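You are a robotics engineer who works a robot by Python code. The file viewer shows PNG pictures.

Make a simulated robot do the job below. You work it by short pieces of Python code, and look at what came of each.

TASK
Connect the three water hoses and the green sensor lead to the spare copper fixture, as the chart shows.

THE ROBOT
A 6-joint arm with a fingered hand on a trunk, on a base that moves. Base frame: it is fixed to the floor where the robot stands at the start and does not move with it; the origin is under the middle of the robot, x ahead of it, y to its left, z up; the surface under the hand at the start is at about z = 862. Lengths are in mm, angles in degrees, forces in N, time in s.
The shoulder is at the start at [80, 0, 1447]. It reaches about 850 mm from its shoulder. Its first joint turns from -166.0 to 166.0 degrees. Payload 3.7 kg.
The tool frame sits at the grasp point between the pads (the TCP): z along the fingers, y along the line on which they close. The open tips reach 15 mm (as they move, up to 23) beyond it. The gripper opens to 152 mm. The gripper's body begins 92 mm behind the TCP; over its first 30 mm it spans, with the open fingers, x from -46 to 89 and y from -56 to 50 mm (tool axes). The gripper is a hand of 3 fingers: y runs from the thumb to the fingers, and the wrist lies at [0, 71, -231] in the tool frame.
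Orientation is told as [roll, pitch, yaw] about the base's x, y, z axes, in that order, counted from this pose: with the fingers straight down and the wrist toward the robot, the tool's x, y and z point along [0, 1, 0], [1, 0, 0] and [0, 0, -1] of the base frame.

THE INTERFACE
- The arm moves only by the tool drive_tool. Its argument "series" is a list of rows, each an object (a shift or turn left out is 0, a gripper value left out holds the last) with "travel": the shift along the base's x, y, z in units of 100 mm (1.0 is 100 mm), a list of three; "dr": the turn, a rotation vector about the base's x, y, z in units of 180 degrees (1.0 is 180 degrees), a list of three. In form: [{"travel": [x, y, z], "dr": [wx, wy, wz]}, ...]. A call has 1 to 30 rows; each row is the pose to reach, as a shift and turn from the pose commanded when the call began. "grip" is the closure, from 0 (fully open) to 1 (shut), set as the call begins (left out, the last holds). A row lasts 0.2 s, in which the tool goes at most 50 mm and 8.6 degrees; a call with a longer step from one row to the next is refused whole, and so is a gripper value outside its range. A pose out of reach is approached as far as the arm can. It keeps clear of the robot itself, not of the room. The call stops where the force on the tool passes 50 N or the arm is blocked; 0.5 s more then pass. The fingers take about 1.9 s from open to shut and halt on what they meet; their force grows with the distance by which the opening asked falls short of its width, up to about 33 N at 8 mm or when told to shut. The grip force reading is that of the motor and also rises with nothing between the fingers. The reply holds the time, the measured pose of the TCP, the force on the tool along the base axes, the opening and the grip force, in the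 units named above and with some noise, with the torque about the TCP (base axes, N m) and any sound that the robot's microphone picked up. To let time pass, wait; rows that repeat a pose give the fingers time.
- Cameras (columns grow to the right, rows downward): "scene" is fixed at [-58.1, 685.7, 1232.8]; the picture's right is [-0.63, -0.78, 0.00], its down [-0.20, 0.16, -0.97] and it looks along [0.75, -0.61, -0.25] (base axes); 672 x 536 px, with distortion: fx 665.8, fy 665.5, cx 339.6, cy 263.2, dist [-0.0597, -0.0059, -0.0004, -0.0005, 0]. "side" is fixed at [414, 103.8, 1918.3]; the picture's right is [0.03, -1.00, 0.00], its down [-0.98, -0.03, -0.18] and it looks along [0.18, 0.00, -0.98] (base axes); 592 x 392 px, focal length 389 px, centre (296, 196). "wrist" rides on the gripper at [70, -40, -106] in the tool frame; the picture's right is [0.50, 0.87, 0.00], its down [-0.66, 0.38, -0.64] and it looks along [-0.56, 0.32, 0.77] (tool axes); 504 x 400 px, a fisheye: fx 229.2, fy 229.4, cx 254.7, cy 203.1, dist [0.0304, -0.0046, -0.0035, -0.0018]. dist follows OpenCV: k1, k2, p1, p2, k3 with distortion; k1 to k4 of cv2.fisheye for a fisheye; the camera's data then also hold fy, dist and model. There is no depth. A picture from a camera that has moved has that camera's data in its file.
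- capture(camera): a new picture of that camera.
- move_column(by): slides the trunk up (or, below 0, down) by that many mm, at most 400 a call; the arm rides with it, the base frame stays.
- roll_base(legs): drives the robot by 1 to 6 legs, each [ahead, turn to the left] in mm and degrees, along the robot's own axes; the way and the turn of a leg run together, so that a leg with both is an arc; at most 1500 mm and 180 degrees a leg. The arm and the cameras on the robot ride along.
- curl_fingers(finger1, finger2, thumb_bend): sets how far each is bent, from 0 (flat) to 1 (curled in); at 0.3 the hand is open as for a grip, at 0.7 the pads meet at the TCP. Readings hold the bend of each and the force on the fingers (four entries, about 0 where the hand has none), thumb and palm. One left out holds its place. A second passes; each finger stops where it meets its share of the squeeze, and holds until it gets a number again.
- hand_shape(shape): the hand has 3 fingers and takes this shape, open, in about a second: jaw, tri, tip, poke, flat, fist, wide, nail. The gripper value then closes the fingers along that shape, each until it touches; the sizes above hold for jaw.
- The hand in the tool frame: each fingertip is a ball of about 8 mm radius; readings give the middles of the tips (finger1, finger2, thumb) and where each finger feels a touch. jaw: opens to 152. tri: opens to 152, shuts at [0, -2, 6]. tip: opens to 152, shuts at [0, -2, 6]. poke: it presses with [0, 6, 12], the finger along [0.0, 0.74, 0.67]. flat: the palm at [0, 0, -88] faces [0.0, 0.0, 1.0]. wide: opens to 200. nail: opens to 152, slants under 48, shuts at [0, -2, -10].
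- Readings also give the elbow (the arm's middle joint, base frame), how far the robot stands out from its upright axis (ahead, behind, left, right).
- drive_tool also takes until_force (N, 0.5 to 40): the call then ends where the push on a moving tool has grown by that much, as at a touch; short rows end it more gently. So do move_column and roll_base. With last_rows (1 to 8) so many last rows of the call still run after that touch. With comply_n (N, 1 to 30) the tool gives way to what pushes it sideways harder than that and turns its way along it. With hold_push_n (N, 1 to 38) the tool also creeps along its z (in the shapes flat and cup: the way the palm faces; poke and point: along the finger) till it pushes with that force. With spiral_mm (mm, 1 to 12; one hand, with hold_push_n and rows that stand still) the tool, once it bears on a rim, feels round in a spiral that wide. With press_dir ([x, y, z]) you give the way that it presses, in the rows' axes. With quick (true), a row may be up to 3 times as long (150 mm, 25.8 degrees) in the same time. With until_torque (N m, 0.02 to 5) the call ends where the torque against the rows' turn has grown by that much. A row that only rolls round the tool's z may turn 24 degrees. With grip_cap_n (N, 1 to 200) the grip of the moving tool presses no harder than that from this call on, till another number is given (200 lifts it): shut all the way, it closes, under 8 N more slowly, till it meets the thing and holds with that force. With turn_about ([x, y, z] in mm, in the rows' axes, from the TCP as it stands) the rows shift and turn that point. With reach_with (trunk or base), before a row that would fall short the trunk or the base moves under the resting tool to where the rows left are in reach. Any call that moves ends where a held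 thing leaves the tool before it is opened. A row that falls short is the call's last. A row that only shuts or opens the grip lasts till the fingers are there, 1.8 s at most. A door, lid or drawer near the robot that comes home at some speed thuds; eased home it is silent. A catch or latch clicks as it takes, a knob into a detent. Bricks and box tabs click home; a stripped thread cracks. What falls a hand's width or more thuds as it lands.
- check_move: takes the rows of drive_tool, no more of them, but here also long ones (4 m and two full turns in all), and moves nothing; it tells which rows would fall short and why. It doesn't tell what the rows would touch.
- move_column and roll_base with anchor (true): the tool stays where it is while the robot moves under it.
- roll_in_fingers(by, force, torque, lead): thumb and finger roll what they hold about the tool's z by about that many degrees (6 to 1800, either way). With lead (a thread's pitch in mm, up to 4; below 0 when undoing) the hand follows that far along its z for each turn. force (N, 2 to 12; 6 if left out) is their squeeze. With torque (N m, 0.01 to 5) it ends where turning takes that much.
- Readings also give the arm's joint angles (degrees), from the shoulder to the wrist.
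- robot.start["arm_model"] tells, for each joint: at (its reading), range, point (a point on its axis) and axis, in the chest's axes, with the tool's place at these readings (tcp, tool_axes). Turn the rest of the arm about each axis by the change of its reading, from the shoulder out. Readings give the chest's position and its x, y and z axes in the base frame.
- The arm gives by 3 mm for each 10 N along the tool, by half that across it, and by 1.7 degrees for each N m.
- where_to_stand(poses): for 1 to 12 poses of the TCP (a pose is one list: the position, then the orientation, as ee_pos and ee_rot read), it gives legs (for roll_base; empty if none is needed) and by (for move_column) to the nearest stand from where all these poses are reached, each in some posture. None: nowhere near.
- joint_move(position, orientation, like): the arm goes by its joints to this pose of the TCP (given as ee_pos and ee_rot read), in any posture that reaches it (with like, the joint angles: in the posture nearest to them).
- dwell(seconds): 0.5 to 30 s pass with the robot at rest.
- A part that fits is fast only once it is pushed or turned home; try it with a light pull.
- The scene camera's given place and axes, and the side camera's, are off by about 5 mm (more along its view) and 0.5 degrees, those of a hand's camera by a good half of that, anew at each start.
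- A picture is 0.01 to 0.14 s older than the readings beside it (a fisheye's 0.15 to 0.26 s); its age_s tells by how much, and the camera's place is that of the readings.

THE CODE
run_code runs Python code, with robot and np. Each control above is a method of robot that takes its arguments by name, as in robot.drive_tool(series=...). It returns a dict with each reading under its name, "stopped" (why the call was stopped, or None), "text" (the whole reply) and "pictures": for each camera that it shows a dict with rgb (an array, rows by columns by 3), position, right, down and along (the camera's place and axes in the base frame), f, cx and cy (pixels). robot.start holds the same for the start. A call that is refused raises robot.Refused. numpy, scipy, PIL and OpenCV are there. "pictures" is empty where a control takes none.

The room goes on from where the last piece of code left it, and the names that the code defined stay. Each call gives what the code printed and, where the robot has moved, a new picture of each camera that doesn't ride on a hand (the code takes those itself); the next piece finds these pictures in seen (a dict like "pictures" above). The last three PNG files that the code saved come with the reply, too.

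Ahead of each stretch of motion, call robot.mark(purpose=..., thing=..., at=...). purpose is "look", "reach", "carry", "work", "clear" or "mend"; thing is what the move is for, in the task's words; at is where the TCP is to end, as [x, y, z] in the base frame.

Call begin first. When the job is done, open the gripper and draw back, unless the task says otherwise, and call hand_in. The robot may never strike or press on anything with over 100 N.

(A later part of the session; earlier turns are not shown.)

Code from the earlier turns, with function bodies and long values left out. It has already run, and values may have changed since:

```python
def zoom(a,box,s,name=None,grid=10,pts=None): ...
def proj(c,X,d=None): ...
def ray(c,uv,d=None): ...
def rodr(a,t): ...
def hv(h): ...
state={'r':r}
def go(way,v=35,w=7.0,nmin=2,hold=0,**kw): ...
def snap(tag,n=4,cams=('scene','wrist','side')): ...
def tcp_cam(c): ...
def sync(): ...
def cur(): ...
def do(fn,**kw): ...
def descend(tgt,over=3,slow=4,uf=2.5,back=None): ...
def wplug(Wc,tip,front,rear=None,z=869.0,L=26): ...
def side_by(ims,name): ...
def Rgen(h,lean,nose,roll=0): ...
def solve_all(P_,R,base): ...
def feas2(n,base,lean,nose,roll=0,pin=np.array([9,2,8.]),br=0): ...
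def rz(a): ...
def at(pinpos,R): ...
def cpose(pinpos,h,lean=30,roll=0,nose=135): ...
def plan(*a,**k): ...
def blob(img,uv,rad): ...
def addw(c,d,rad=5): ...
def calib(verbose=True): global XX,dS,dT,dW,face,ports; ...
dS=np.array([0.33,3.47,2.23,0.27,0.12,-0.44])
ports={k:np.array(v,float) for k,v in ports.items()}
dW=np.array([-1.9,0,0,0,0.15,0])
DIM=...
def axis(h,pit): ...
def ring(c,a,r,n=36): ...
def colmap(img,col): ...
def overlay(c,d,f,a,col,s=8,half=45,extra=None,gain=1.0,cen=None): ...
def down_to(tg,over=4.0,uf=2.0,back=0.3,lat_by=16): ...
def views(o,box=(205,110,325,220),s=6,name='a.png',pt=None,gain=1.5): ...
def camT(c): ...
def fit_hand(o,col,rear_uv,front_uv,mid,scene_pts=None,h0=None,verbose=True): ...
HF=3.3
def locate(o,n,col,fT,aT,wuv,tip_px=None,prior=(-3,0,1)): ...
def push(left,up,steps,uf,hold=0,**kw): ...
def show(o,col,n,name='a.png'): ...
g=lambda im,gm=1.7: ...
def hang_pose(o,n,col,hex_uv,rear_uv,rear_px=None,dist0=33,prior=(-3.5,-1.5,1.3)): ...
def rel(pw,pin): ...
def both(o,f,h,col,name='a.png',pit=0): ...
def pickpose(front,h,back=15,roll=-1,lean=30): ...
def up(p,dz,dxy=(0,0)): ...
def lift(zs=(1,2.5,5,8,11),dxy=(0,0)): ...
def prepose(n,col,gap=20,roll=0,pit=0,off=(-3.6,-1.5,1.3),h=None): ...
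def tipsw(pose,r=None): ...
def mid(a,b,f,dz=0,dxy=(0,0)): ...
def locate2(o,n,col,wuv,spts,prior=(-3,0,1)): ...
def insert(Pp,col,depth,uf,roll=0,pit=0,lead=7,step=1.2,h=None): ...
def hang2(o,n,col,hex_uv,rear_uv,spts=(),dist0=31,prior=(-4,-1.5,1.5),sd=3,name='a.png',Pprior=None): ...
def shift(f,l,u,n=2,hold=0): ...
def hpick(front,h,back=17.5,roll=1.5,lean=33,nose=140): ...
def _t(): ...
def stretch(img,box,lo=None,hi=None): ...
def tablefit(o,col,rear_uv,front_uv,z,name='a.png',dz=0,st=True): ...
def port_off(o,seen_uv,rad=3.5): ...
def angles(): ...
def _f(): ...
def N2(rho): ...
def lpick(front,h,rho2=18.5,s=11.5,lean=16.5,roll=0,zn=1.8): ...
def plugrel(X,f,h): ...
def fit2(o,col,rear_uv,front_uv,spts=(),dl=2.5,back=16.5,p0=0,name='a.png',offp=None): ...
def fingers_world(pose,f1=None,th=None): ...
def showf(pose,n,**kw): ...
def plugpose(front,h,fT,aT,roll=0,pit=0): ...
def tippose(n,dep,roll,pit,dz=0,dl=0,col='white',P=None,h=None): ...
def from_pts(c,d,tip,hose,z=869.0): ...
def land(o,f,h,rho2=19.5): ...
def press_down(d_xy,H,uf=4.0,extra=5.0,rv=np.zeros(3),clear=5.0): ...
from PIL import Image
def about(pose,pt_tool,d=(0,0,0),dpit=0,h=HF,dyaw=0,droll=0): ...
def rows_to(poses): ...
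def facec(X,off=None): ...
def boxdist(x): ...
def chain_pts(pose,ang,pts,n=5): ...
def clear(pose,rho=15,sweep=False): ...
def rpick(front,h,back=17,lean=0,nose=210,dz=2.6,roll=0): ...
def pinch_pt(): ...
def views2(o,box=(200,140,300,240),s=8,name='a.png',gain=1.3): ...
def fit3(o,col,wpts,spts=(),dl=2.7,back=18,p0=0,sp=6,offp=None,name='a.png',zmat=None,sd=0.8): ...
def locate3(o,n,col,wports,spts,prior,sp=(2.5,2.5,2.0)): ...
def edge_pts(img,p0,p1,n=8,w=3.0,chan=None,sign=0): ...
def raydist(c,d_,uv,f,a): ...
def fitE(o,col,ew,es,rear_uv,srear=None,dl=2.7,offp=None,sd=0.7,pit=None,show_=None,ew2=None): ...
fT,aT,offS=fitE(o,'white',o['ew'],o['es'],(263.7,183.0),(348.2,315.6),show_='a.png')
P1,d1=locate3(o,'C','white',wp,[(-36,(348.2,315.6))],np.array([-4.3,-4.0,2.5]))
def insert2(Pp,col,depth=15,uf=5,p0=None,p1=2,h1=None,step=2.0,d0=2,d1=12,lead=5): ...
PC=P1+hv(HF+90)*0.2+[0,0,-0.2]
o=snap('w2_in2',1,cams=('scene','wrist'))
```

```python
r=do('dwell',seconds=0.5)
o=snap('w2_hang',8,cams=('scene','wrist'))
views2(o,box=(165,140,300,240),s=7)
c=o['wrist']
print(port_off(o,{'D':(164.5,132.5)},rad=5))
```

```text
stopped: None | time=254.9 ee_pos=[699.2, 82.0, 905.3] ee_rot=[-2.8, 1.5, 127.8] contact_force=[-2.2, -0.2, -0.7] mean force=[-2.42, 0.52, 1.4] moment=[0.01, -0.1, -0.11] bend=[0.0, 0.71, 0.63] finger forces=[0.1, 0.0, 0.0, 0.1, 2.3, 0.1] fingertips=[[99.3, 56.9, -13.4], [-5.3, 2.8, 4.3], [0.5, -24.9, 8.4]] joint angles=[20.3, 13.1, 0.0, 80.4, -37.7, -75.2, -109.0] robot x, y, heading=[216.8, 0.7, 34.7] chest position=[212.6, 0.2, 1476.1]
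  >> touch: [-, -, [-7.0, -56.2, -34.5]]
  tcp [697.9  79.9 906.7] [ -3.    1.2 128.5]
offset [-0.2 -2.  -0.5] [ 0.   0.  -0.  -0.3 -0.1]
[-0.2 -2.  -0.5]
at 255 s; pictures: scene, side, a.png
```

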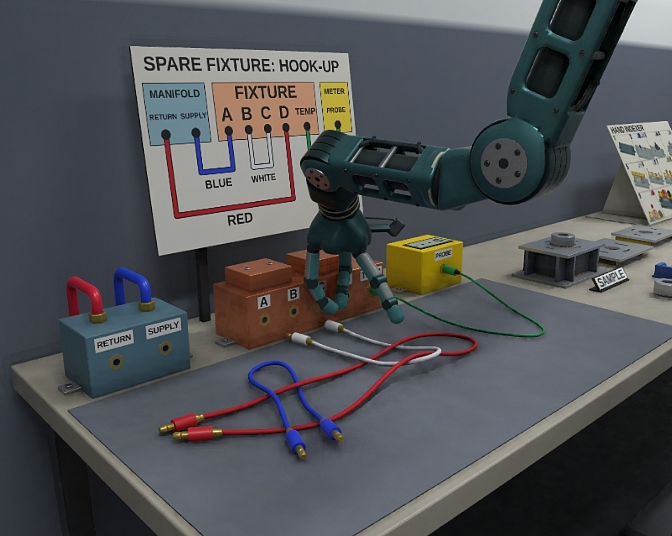

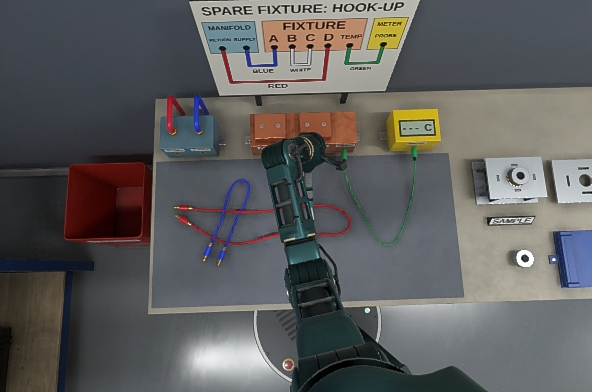

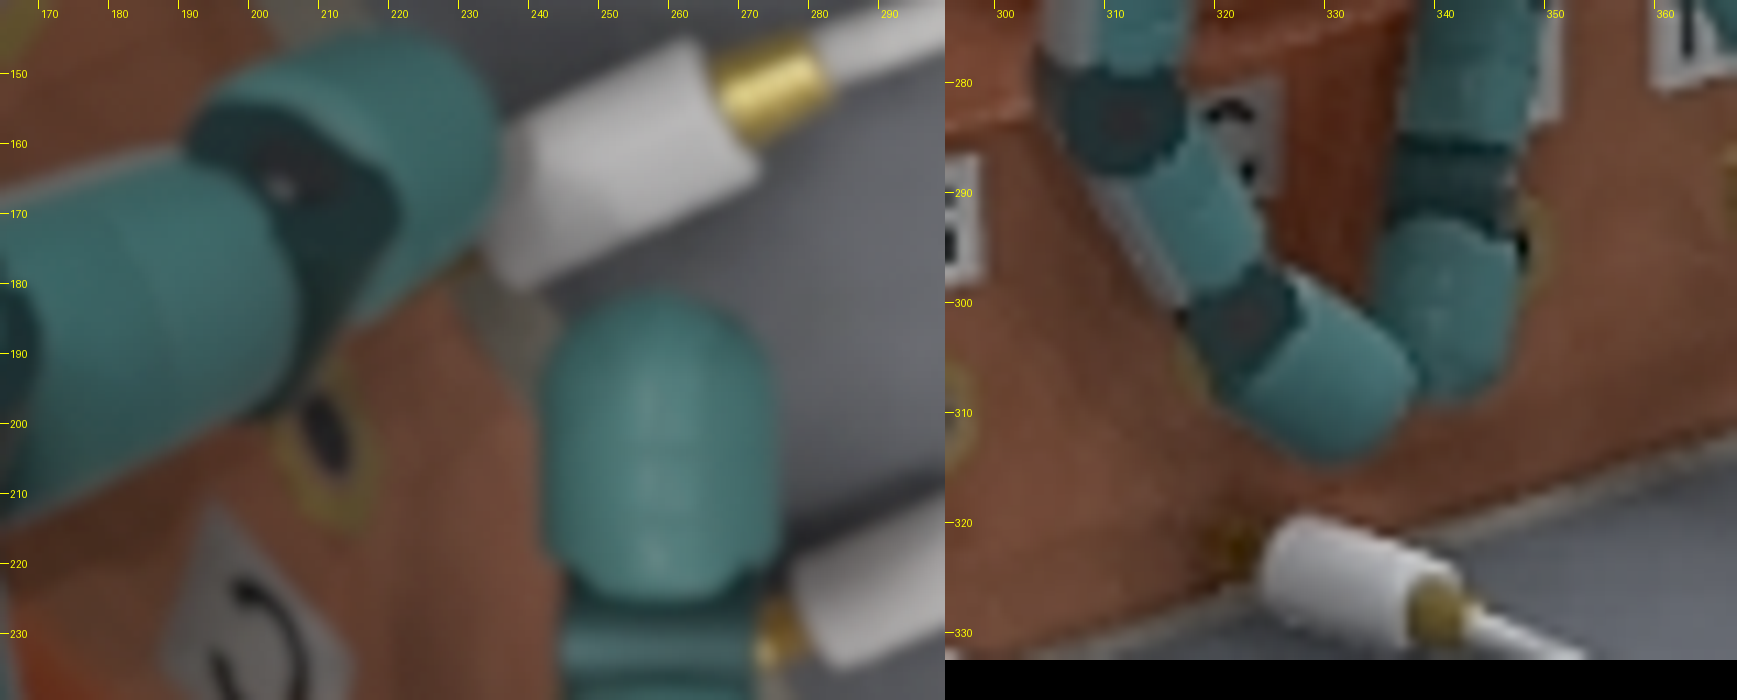

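```python
c=o['wrist']
Image.fromarray(c['rgb'].astype(np.uint8)).resize((1008,800),Image.LANCZOS).save('w.png')
d=port_off(o,{'D':(164.5,132.5),'C':(210.6,201.6)},rad=5)
P_,R_=cur(); print('touch in face coords',facec(P_+R_@np.array([-7.0,-56.2,-34.5]),d), facec(P_+R_@np.array([-7.0,-56.2,-34.5]),d1))
fW2,hW2=tablefit(o,'white',(267.9,154.9),(235.0,171.3),870.8,name='a.png',st=False); print(facec(fW2,d1))
f_,h_=from_pts(o['scene'],dS,(319.3,321.3),(343.3,328.8)); print(f_+d1)
zoom(o['scene']['rgb'],(270,290,490,400),6,grid=20).save('s.png')
```

```text
offset [-1.8 -2.5  1.7] [ 0.5 -0.3 -0.6  0.4 -0.3 -0.4  0.3]
touch in face coords [  0.3 -97.   42.2] [  0.7 -97.2  41.9]
front [719.5  83.3 870.8] heading 9.2 length 27.9
[-13.7 -52.8 -30.1]
front [720.   85.8 869. ] heading 8.7 length 51.0 tip to face -0.6
[717.8  83.5 871.1]
at 255 s; pictures: w.png, a.png, s.png
```

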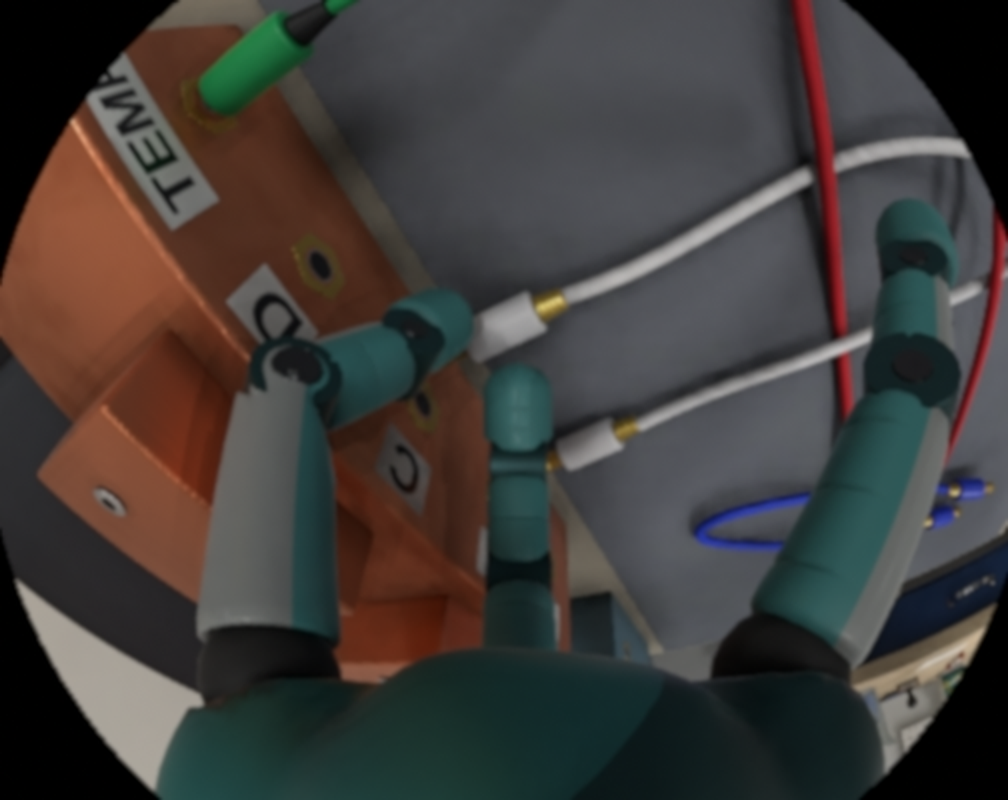

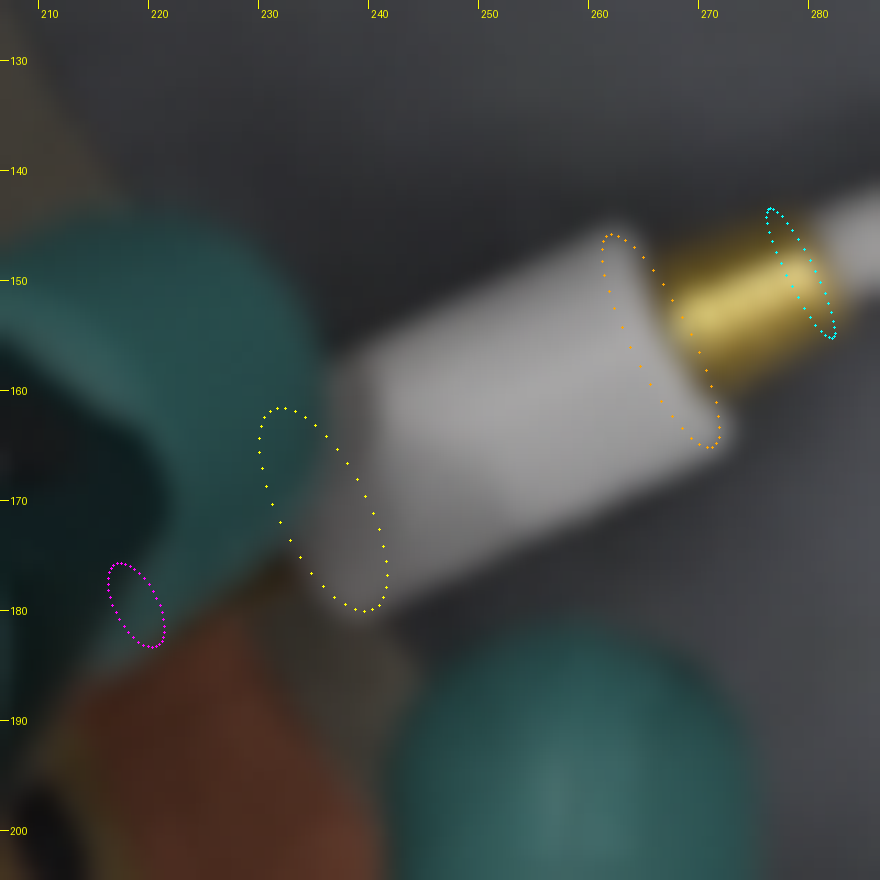

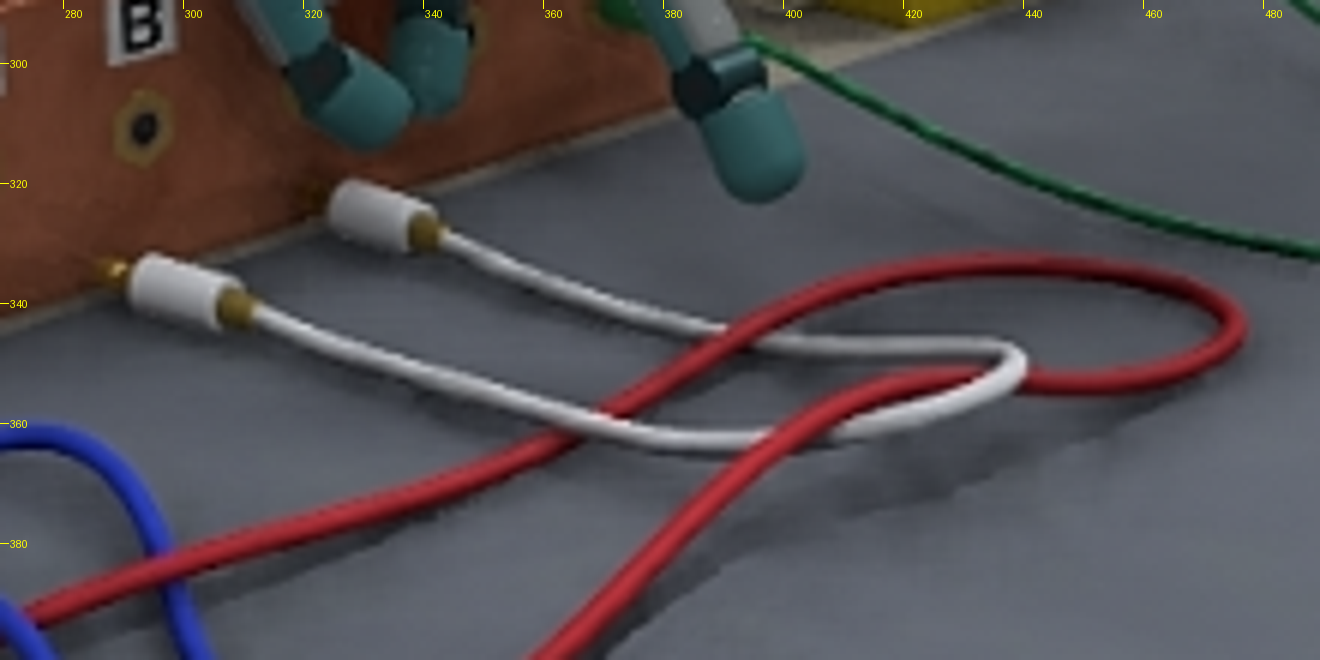

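```python
OFF2=np.array([-2.0,-2.4,2.0])
def tri2(o,wuv,suv,off=None):
    off=OFF2 if off is None else off
    p1,v1=ray(o['wrist'],wuv,dW); p2,v2=ray(o['scene'],suv,dS); p2=p2+off
    t=np.linalg.lstsq(np.array([v1,-v2]).T,p2-p1,rcond=None)[0]; A=p1+v1*t[0];B_=p2+v2*t[1]; return (A+B_)/2,np.linalg.norm(A-B_)
fW2=np.array([717.5,83.3,870.8]); hW2=8.8
for nm,w_,s_ in [('R1xW2',(412,84),(392.5,344.5)),('R1xW1',(420.5,173.5),(368,359.5)),('R2xW1',(495,142),(399,362.5)),('W2 ferrule',(281.5,149.5),(343.3,328.8)),('W1 ferrule',(318,213),(311.5,342))]:
    X,e=tri2(o,w_,s_); print(nm,X.round(1),round(e,1),plugrel(X,fW2,hW2))
def clearR(pose,rho=15,off=None,parts=('f2','th')):
    off=OFF2 if off is None else off; out={}
    lk=lambda r_:[(r_+4,6),(r_+15.5,-10.5),(40+.5*r_,-38),(39,-92)]
    for k,a in (('f2',150),('th',-90)):
        d_=min((boxdist(facec(X,off)) for X in chain_pts(pose,a,lk(rho),12)),key=lambda t:t[0]); out[k]=round(float(d_[0]-9.5),1)
    return out
print('at the touch',clearR(cur(),24.9))
for lean in (2,4,6):
    tg=rpick(fW2,hW2,back=21,lean=lean); print(lean,'open',clearR(tg,24),'closed',clearR(tg,15),'trail tip',plugrel(tg[0]+tg[1]@np.array([99.3,56.9,-13.4]),fW2,hW2))
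    fT_=tg[1].T@(fW2-tg[0]); aT_=tg[1].T@hv(hW2)
    for dep,pit in [(8,8),(12,5),(12,3),(16,3),(16,0)]:
        p=plugpose(ports['C']+OFF2+hv(HF)*dep-axis(HF,pit)*16,HF,fT_,aT_,0,pit); print('   ',dep,pit,clearR(p))
```

```text
R1xW2 [586.8  59.8 870.4] 8.4 [-132.7   -3.3   -0.4]
R1xW1 [574.5 129.2 871.1] 9.4 [-134.3   67.2    0.3]
R2xW1 [510.9 115.7 884.2] 15.0 [-199.3   63.6   13.4]
W2 ferrule [682.6  78.1 871.1] 0.2 [-35.2   0.2   0.3]
W1 ferrule [671.8 146.8 870.4] 0.1 [-35.5  69.8  -0.4]
at the touch {'f2': 6.8, 'th': -1.4}
2 open {'f2': 14.5, 'th': 5.9} closed {'f2': 16.4, 'th': 8.5} trail tip [-143.3   -0.4   17.7]
    8 8 {'f2': 11.2, 'th': 11.2}
    12 5 {'f2': 5.2, 'th': 5.2}
    12 3 {'f2': 3.9, 'th': 3.9}
    16 3 {'f2': -0.1, 'th': -0.1}
    16 0 {'f2': -1.9, 'th': -1.9}
4 open {'f2': 16.1, 'th': 7.4} closed {'f2': 17.9, 'th': 10.0} trail tip [-143.8   -0.4   13.5]
    8 8 {'f2': 12.8, 'th': 12.8}
    12 5 {'f2': 6.7, 'th': 6.7}
    12 3 {'f2': 5.4, 'th': 5.4}
    16 3 {'f2': 1.5, 'th': 1.5}
    16 0 {'f2': -0.5, 'th': -0.5}
6 open {'f2': 17.6, 'th': 9.0} closed {'f2': 19.5, 'th': 11.6} trail tip [-144.1   -0.4    9.2]
    8 8 {'f2': 14.4, 'th': 14.4}
    12 5 {'f2': 8.3, 'th': 8.3}
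    12 3 {'f2': 6.9, 'th': 6.9}
    16 3 {'f2': 3.0, 'th': 3.0}
    16 0 {'f2': 1.0, 'th': 1.0}
at 255 s; pictures: none, as the robot has not moved
```

```python
def poly3(o,wpts,spoly,off=None):
    sp=np.array(spoly,float); S=np.concatenate([np.linspace(sp[i],sp[i+1],25) for i in range(len(sp)-1)]); out=[]
    for w_ in wpts:
        rs=[tri2(o,w_,s_,off) for s_ in S]; k=int(np.argmin([e for _,e in rs])); out.append((rs[k][0],rs[k][1],S[k]))
    return out
R1s=[(465,337.5),(450,334),(435,333),(420,335),(405,339.3),(392.5,344.5),(380,352),(368,359.5),(350,366.5),(320,373.5),(290,387)]
for X,e,s_ in poly3(o,[(402,10),(408,45),(412.3,84),(416.5,125),(420.3,165),(423.5,200)],R1s): print('red',X.round(1),round(e,1),s_.round(0),plugrel(X,fW2,hW2))
W2s=[(343.3,328.8),(355,334.5),(370,340.5),(388,344.5),(400,346.3),(420,347),(434,347),(439,350)]
for X,e,s_ in poly3(o,[(300,143),(340,123),(375,103),(400,90),(425,79),(450,73.5),(475,73)],W2s): print('white',X.round(1),round(e,1),s_.round(0),plugrel(X,fW2,hW2))
```

```text
red [583.2   8.  873.3] 0.0 [422. 335.] [-144.2  -53.9    2.5]
red [584.7  30.  873.9] 0.1 [411. 338.] [-139.4  -32.4    3.1]
red [585.2  55.8 873.2] 0.0 [398. 342.] [-135.    -6.9    2.4]
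red [582.1  88.  870.4] 0.2 [383. 350.] [-133.1   25.3   -0.4]
red [575.8 127.4 867.4] 0.1 [365. 361.] [-133.3   65.3   -3.4]
red [570.2 167.2 870.2] 0.2 [345. 368.] [-132.7  105.4   -0.6]
white [669.2  77.8 870.3] 0.0 [349. 332.] [-48.6   2.   -0.5]
white [639.1  73.3 867.4] 0.3 [364. 338.] [-79.1   2.1  -3.4]
white [611.8  65.9 866.6] 0.1 [380. 343.] [-107.1   -1.    -4.2]
white [592.2  60.4 867.5] 0.0 [392. 345.] [-127.4   -3.5   -3.3]
white [572.4  54.9 870.2] 0.4 [405. 346.] [-147.7   -5.8   -0.6]
white [553.3  52.3 874.8] 0.0 [416. 347.] [-167.1   -5.6    4. ]
white [533.1  51.9 880.8] 0.2 [426. 347.] [-187.    -2.8   10. ]
at 255 s; pictures: none, as the robot has not moved
```

```python
fW2=np.array([717.3,83.2,870.7])
tg=rpick(fW2,hW2,back=20.5,lean=3); tg=(tg[0]-0.3*hv(hW2+90),tg[1])
hov=up(tg,22,dxy=-hv(HF)[:2]*1.0)
print(tg[0],clearR(hov,24))
robot.mark(purpose='mend',thing='white hose plug',at=tg[0].round(0).tolist())
r=go([hov],v=6,w=3)
r=do('curl_fingers',finger2=0.62,thumb_bend=0.62)
o=snap('w2_hover3',6,cams=('scene','wrist'))
views2(o,box=(190,130,300,240),s=7)
print(proj(o['wrist'],fW2,dW),proj(o['wrist'],fW2-26*hv(hW2),dW))
```

```text
[689.6  78.6 878.9] {'f2': 16.0, 'th': 7.3}
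stopped: None | time=255.9 ee_pos=[692.7, 81.3, 900.3] ee_rot=[-2.4, 1.7, 128.0] contact_force=[0.4, -0.2, 0.0] moment=[0.02, -0.02, 0.0] bend=[0.0, 0.67, 0.69] finger forces=[0.1, 0.0, 0.0, 0.0, 0.0, 0.0] fingertips=[[99.3, 56.9, -13.4], [-12.2, 6.7, 5.8], [-0.1, -5.1, 1.6]] joint angles=[20.1, 12.0, 0.0, 80.8, -38.0, -75.0, -108.7] robot x, y, heading=[216.9, 0.7, 34.7] chest position=[214.0, -1.0, 1477.7]
  >> joints allow a turn about the tool's z of: [100.0, -50.0]
  tcp [691.5  77.9 901.5] [ -2.5   1.2 128.7]
stopped: None | time=256.8 ee_pos=[692.8, 81.6, 900.8] ee_rot=[-2.4, 1.7, 128.0] contact_force=[0.1, -0.8, 0.1] mean force=[0.33, -0.18, 0.03] moment=[-0.03, 0.0, 0.04] bend=[0.0, 0.62, 0.62] finger forces=[0.0, 0.0, 0.1, 0.0, 0.0, 0.1] fingertips=[[99.3, 56.9, -13.4], [-19.6, 12.1, 6.1], [0.9, -22.9, 6.2]] joint angles=[20.1, 12.1, 0.0, 80.8, -38.0, -75.0, -108.7] robot x, y, heading=[216.8, 0.7, 34.7] chest position=[213.5, -0.8, 1477.7]
  tcp [691.5  78.1 902. ] [ -2.5   1.2 128.7]
[[230.9 178.1]] [[261.8 163.2]]
at 257 s; pictures: scene, side, a.png
```

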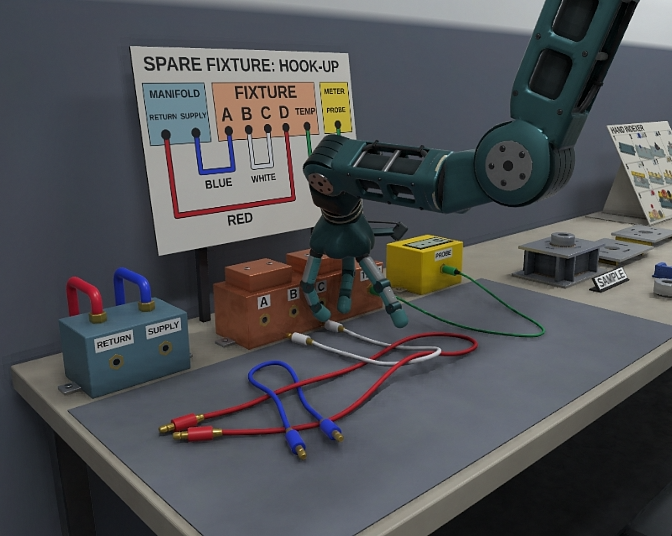

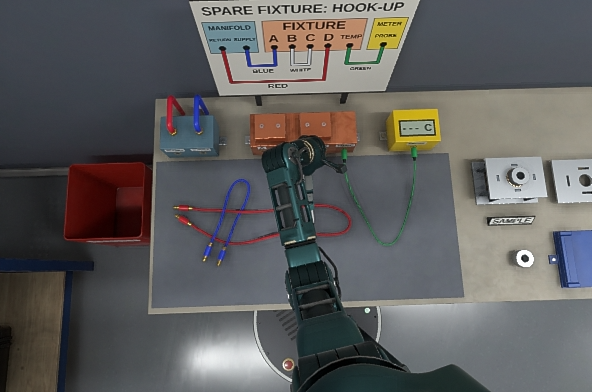

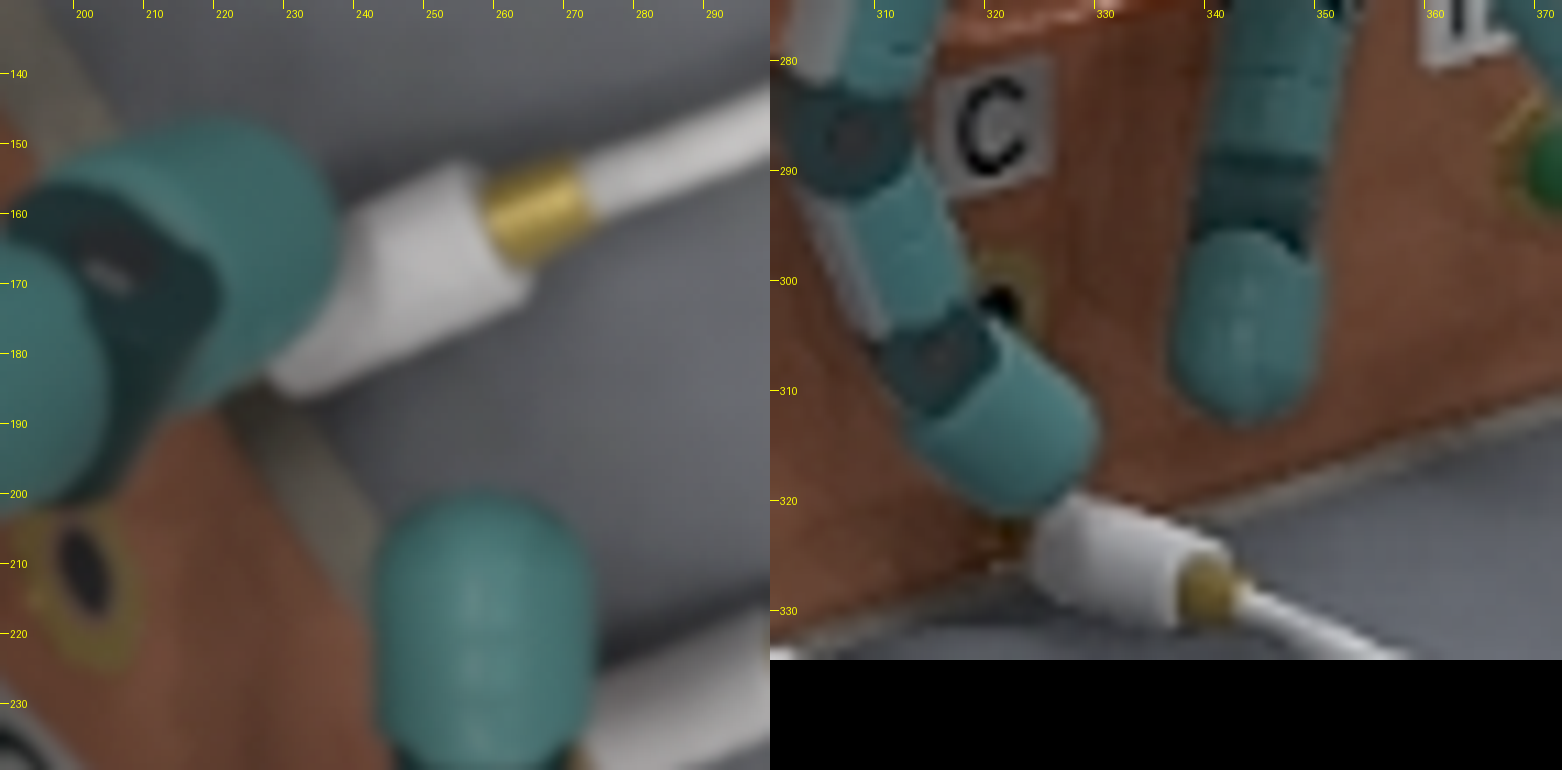

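```python
fW2=np.array([718.0,83.0,870.7])
tg=rpick(fW2,hW2,back=20.5,lean=3); tg=(tg[0]-0.3*hv(hW2+90),tg[1])
robot.mark(purpose='reach',thing='white hose plug',at=tg[0].round(0).tolist())
r=down_to(tg,over=3,uf=2.0,back=0.2)
o=snap('w2_down3',6,cams=('scene','wrist'))
views2(o)
def tipsrel(f,h):
    P_,R_=cur()
    for nm,t in zip(['f1','f2','th'],state['r']['fingertips']): print(nm,(P_+R_@np.array(t)).round(1),plugrel(P_+R_@np.array(t),f,h))
    for t in state['r'].get('touch',[]):
        try: print('  touch',plugrel(P_+R_@np.array(t,float),f,h))
        except Exception: pass
tipsrel(fW2,hW2)
```

```text
stopped: None | time=259.8 ee_pos=[691.0, 80.5, 877.0] ee_rot=[-2.6, 2.0, 128.0] contact_force=[0.6, 0.8, 0.2] moment=[0.0, 0.02, -0.01] bend=[0.0, 0.62, 0.62] finger forces=[0.0, 0.0, 0.1, 0.0, 0.1, 0.0] fingertips=[[99.3, 56.9, -13.4], [-19.6, 12.1, 6.1], [-0.1, -24.1, 5.9]] joint angles=[19.8, 12.1, 0.0, 75.7, -39.4, -71.0, -104.9] robot x, y, heading=[216.8, 0.7, 34.7] chest position=[213.9, -1.0, 1476.9]
  >> joints allow a turn about the tool's z of: [290.0, -50.0]
  >> a touch in row 10; it went on from row 12
  tcp [689.9  79.2 877.4] [ -2.6   1.6 128.7]
f1 [576.3  61.4 884.7] [-143.3    0.4   14. ]
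f2 [698.  101.  871.9] [-17.   20.8   1.2]
th [705.4  60.5 872.2] [-15.9 -20.3   1.5]
at 260 s; pictures: scene, side, a.png
```

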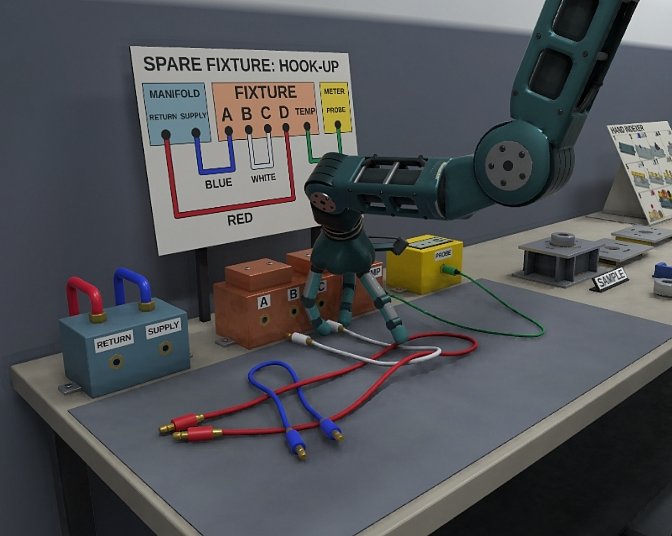

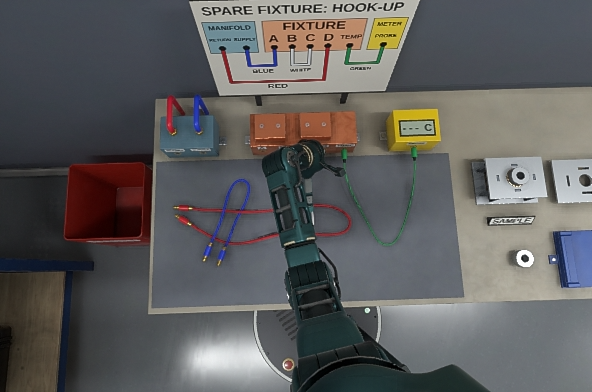

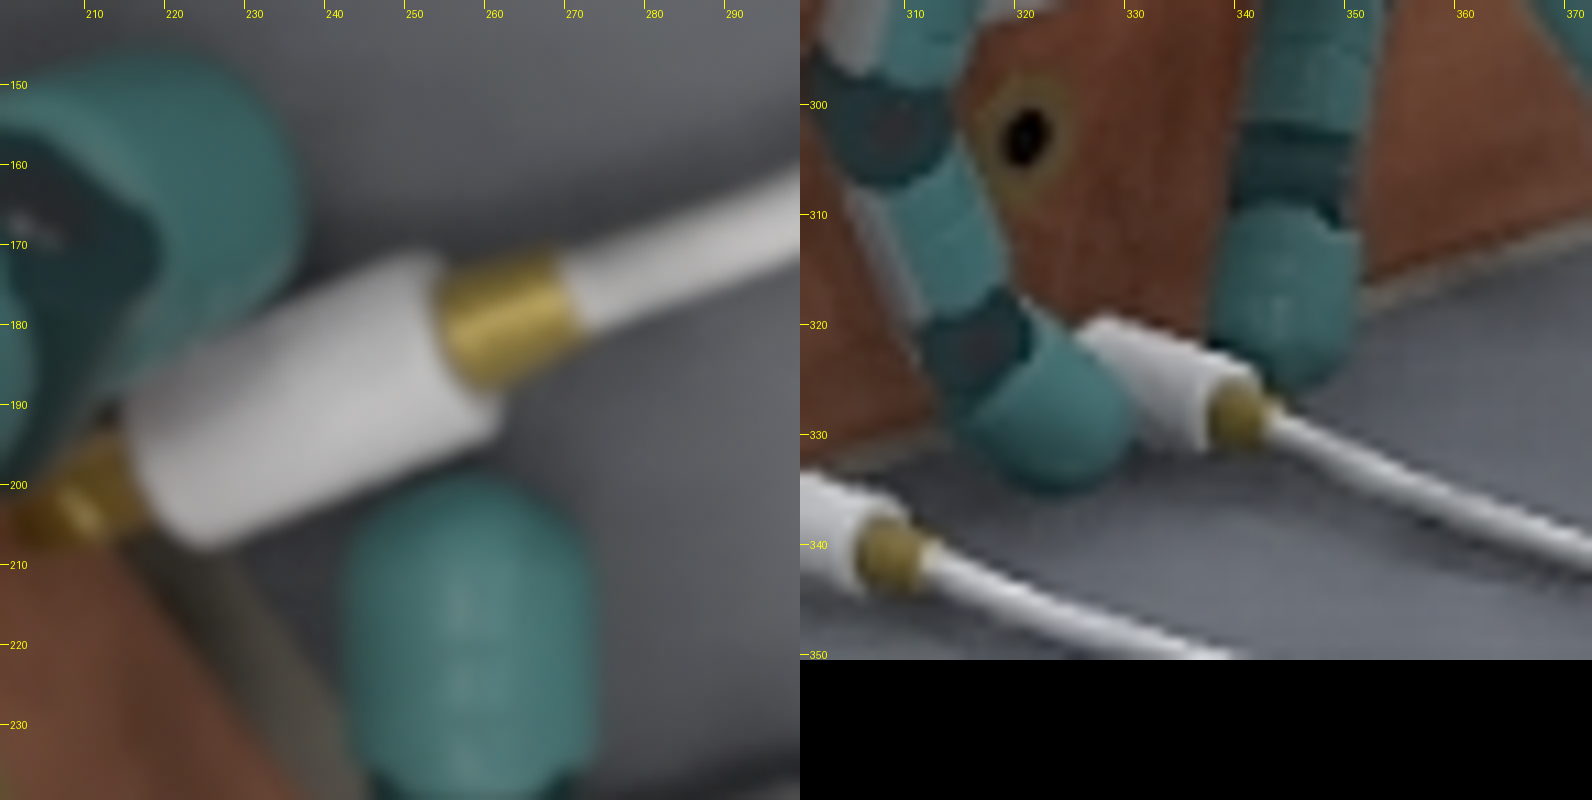

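```python
r=do('curl_fingers',finger2=0.678,thumb_bend=0.675)
o=snap('w2_closed3',6,cams=('scene','wrist'))
views2(o); tipsrel(fW2,hW2)
```

```text
stopped: None | time=261.1 ee_pos=[690.8, 80.3, 879.3] ee_rot=[-2.7, 1.9, 128.0] contact_force=[-0.6, -1.9, 1.8] mean force=[0.08, 0.83, 2.81] moment=[0.04, 0.0, 0.02] bend=[0.0, 0.65, 0.66] finger forces=[0.0, 10.7, 0.1, 0.1, 7.4, 0.0] fingertips=[[99.3, 56.9, -13.4], [-13.6, 7.8, 7.2], [0.2, -13.6, 4.9]] joint angles=[19.8, 12.1, 0.0, 75.9, -39.4, -71.1, -105.0] robot x, y, heading=[216.9, 0.7, 34.7] chest position=[213.8, -1.3, 1476.8]
  >> touch: [-, [-11.1, 6.2, 11.0], [-2.8, -8.7, 7.0]]
  tcp [690.   78.3 878.7] [ -2.7   1.7 128.7]
f1 [576.3  60.5 885.7] [-143.4   -0.6   15. ]
f2 [696.1  93.  871.9] [-20.1  13.2   1.2]
th [698.6  67.6 874.2] [-21.5 -12.2   3.5]
  touch [-21.3  10.6  -2.6]
  touch [-21.3  -6.5   1.4]
at 262 s; pictures: scene, side, a.png
```

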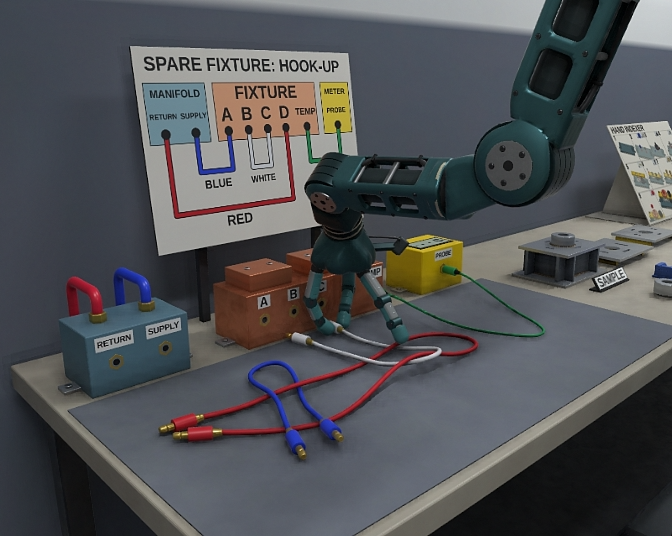

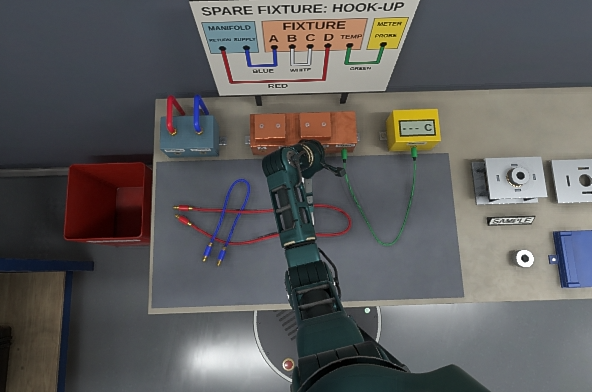

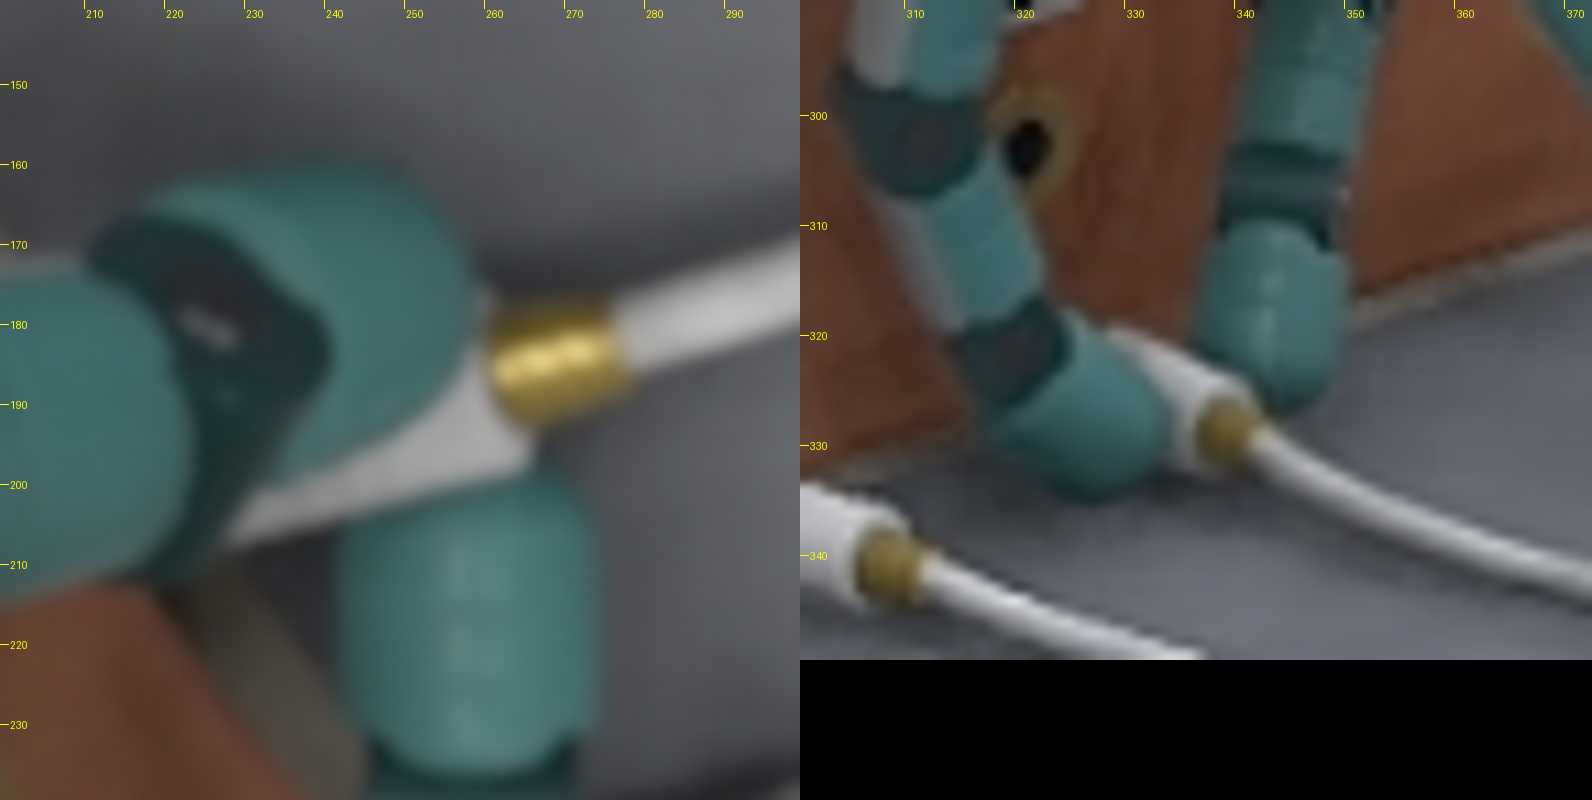

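```python
r=do('dwell',seconds=0.5)
o=snap('w2_closed3b',6,cams=('scene','wrist'))
views2(o); tipsrel(fW2,hW2)
```

```text
stopped: None | time=262.1 ee_pos=[691.3, 83.0, 879.6] ee_rot=[-2.8, 2.2, 128.1] contact_force=[-0.1, 3.1, 6.0] mean force=[-0.65, 0.71, 4.81] moment=[-0.06, -0.02, -0.06] bend=[0.0, 0.67, 0.67] finger forces=[0.0, 3.8, 0.0, 0.0, 5.6, 0.1] fingertips=[[99.3, 56.9, -13.4], [-10.4, 5.7, 8.7], [0.4, -20.0, 9.8]] joint angles=[19.7, 12.1, 0.0, 76.0, -39.4, -71.2, -104.9] robot x, y, heading=[216.9, 0.7, 34.7] chest position=[213.1, 0.6, 1476.6]
  >> touch: [-, [-6.5, 1.6, 10.7], [2.4, -19.1, 15.5]]
  tcp [690.2  81.7 881.5] [ -2.9   1.8 128.7]
f1 [576.6  63.9 888. ] [-142.7    2.7   17.3]
f2 [695.3  92.7 873.2] [-20.9  13.1   2.5]
th [703.   65.9 872.3] [-17.4 -14.6   1.6]
  touch [-22.2   7.6   0.4]
  touch [-19.3 -14.8  -4.2]
at 263 s; pictures: scene, side, a.png
```

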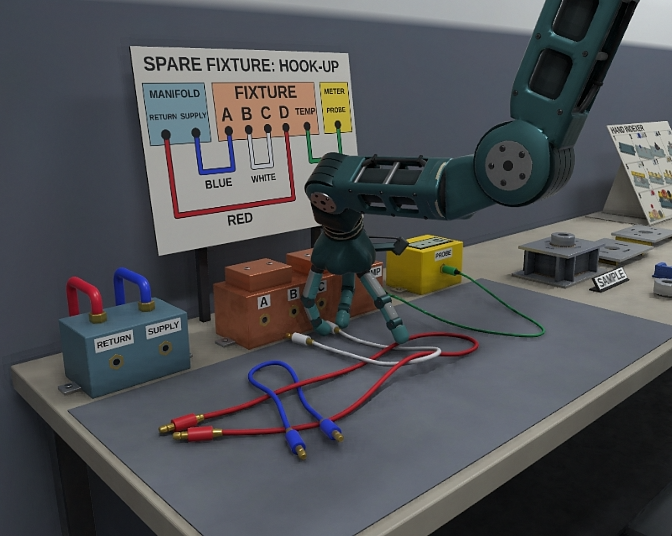

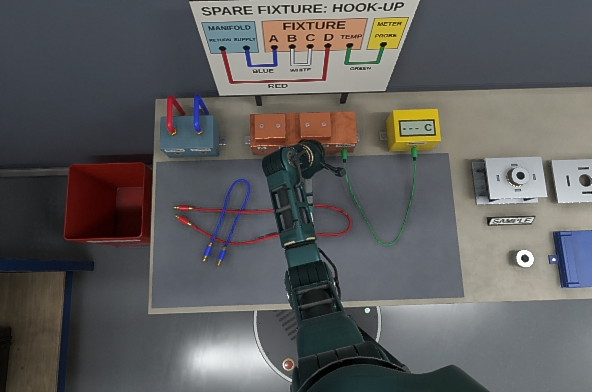

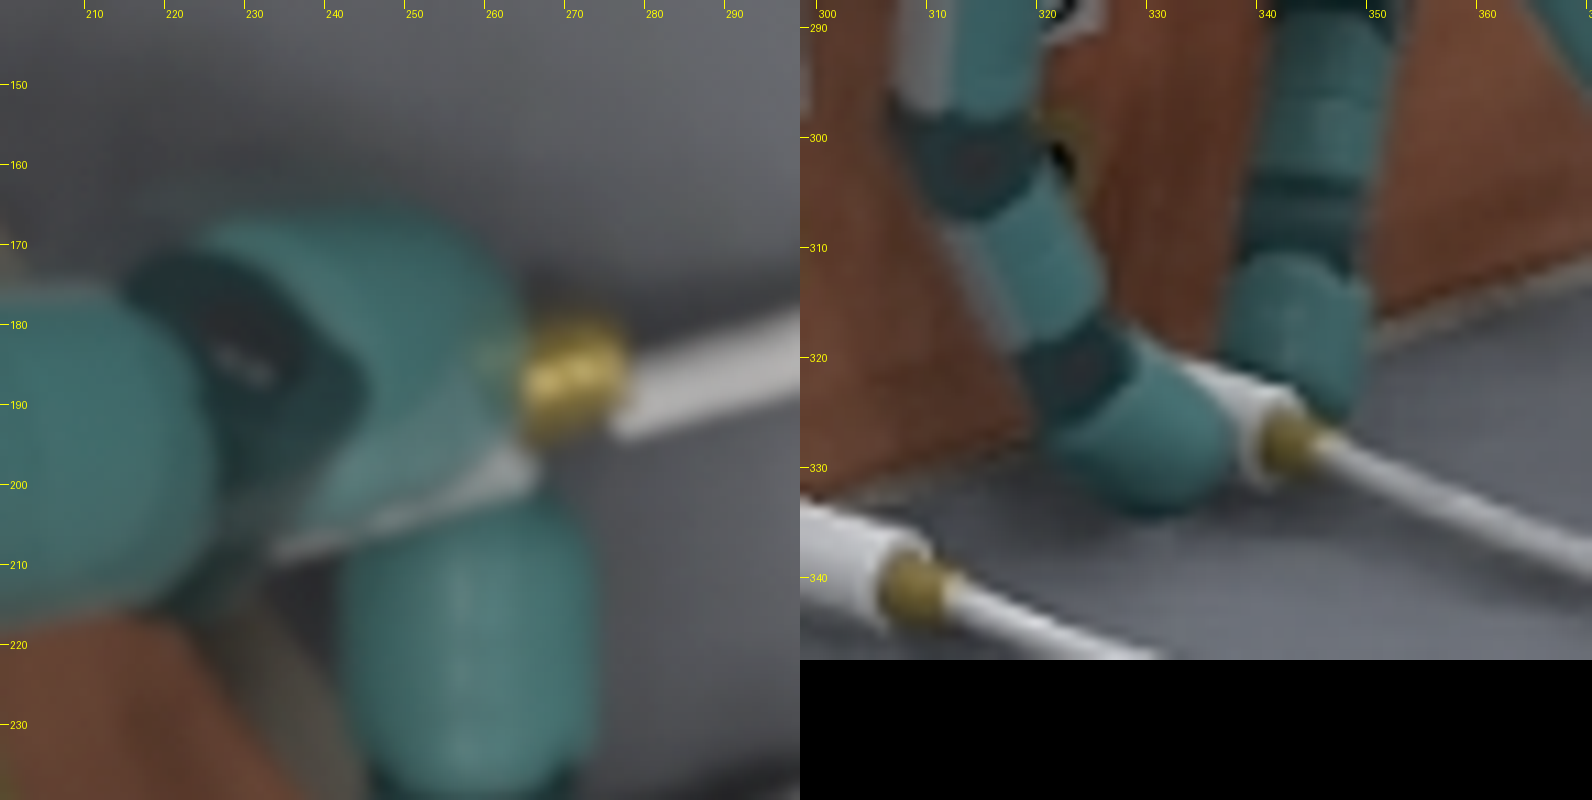

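```python
robot.mark(purpose='mend',thing='white hose plug',at=[690,79,879])
r=do('curl_fingers',finger2=0.62,thumb_bend=0.62)
o=snap('w2_open4',6,cams=('scene','wrist'))
views2(o); tipsrel(fW2,hW2)
```

```text
stopped: None | time=263.9 ee_pos=[690.9, 81.6, 876.9] ee_rot=[-2.5, 2.1, 128.1] contact_force=[0.8, 0.2, 0.4] mean force=[-0.37, -0.06, 1.29] moment=[0.01, -0.01, 0.01] bend=[0.0, 0.62, 0.62] finger forces=[0.0, 0.6, 0.0, 0.1, 0.0, 0.0] fingertips=[[99.3, 56.9, -13.4], [-21.1, 10.9, 6.5], [-0.1, -21.5, 6.0]] joint angles=[19.8, 12.2, 0.0, 75.5, -39.5, -70.9, -104.9] robot x, y, heading=[216.9, 0.7, 34.7] chest position=[213.8, 0.0, 1476.5]
  >> touch: [-, [-16.7, 15.8, 15.8], -]
  tcp [691.2  78.7 877.8] [ -2.6   1.7 128.6]
f1 [577.6  61.1 885. ] [-142.1   -0.1   14.3]
f2 [701.2 100.5 871.9] [-13.9  19.8   1.2]
th [705.   62.  872.5] [-16.  -18.7   1.8]
  touch [-19.6  21.9  -8.4]
at 264 s; pictures: scene, side, a.png
```

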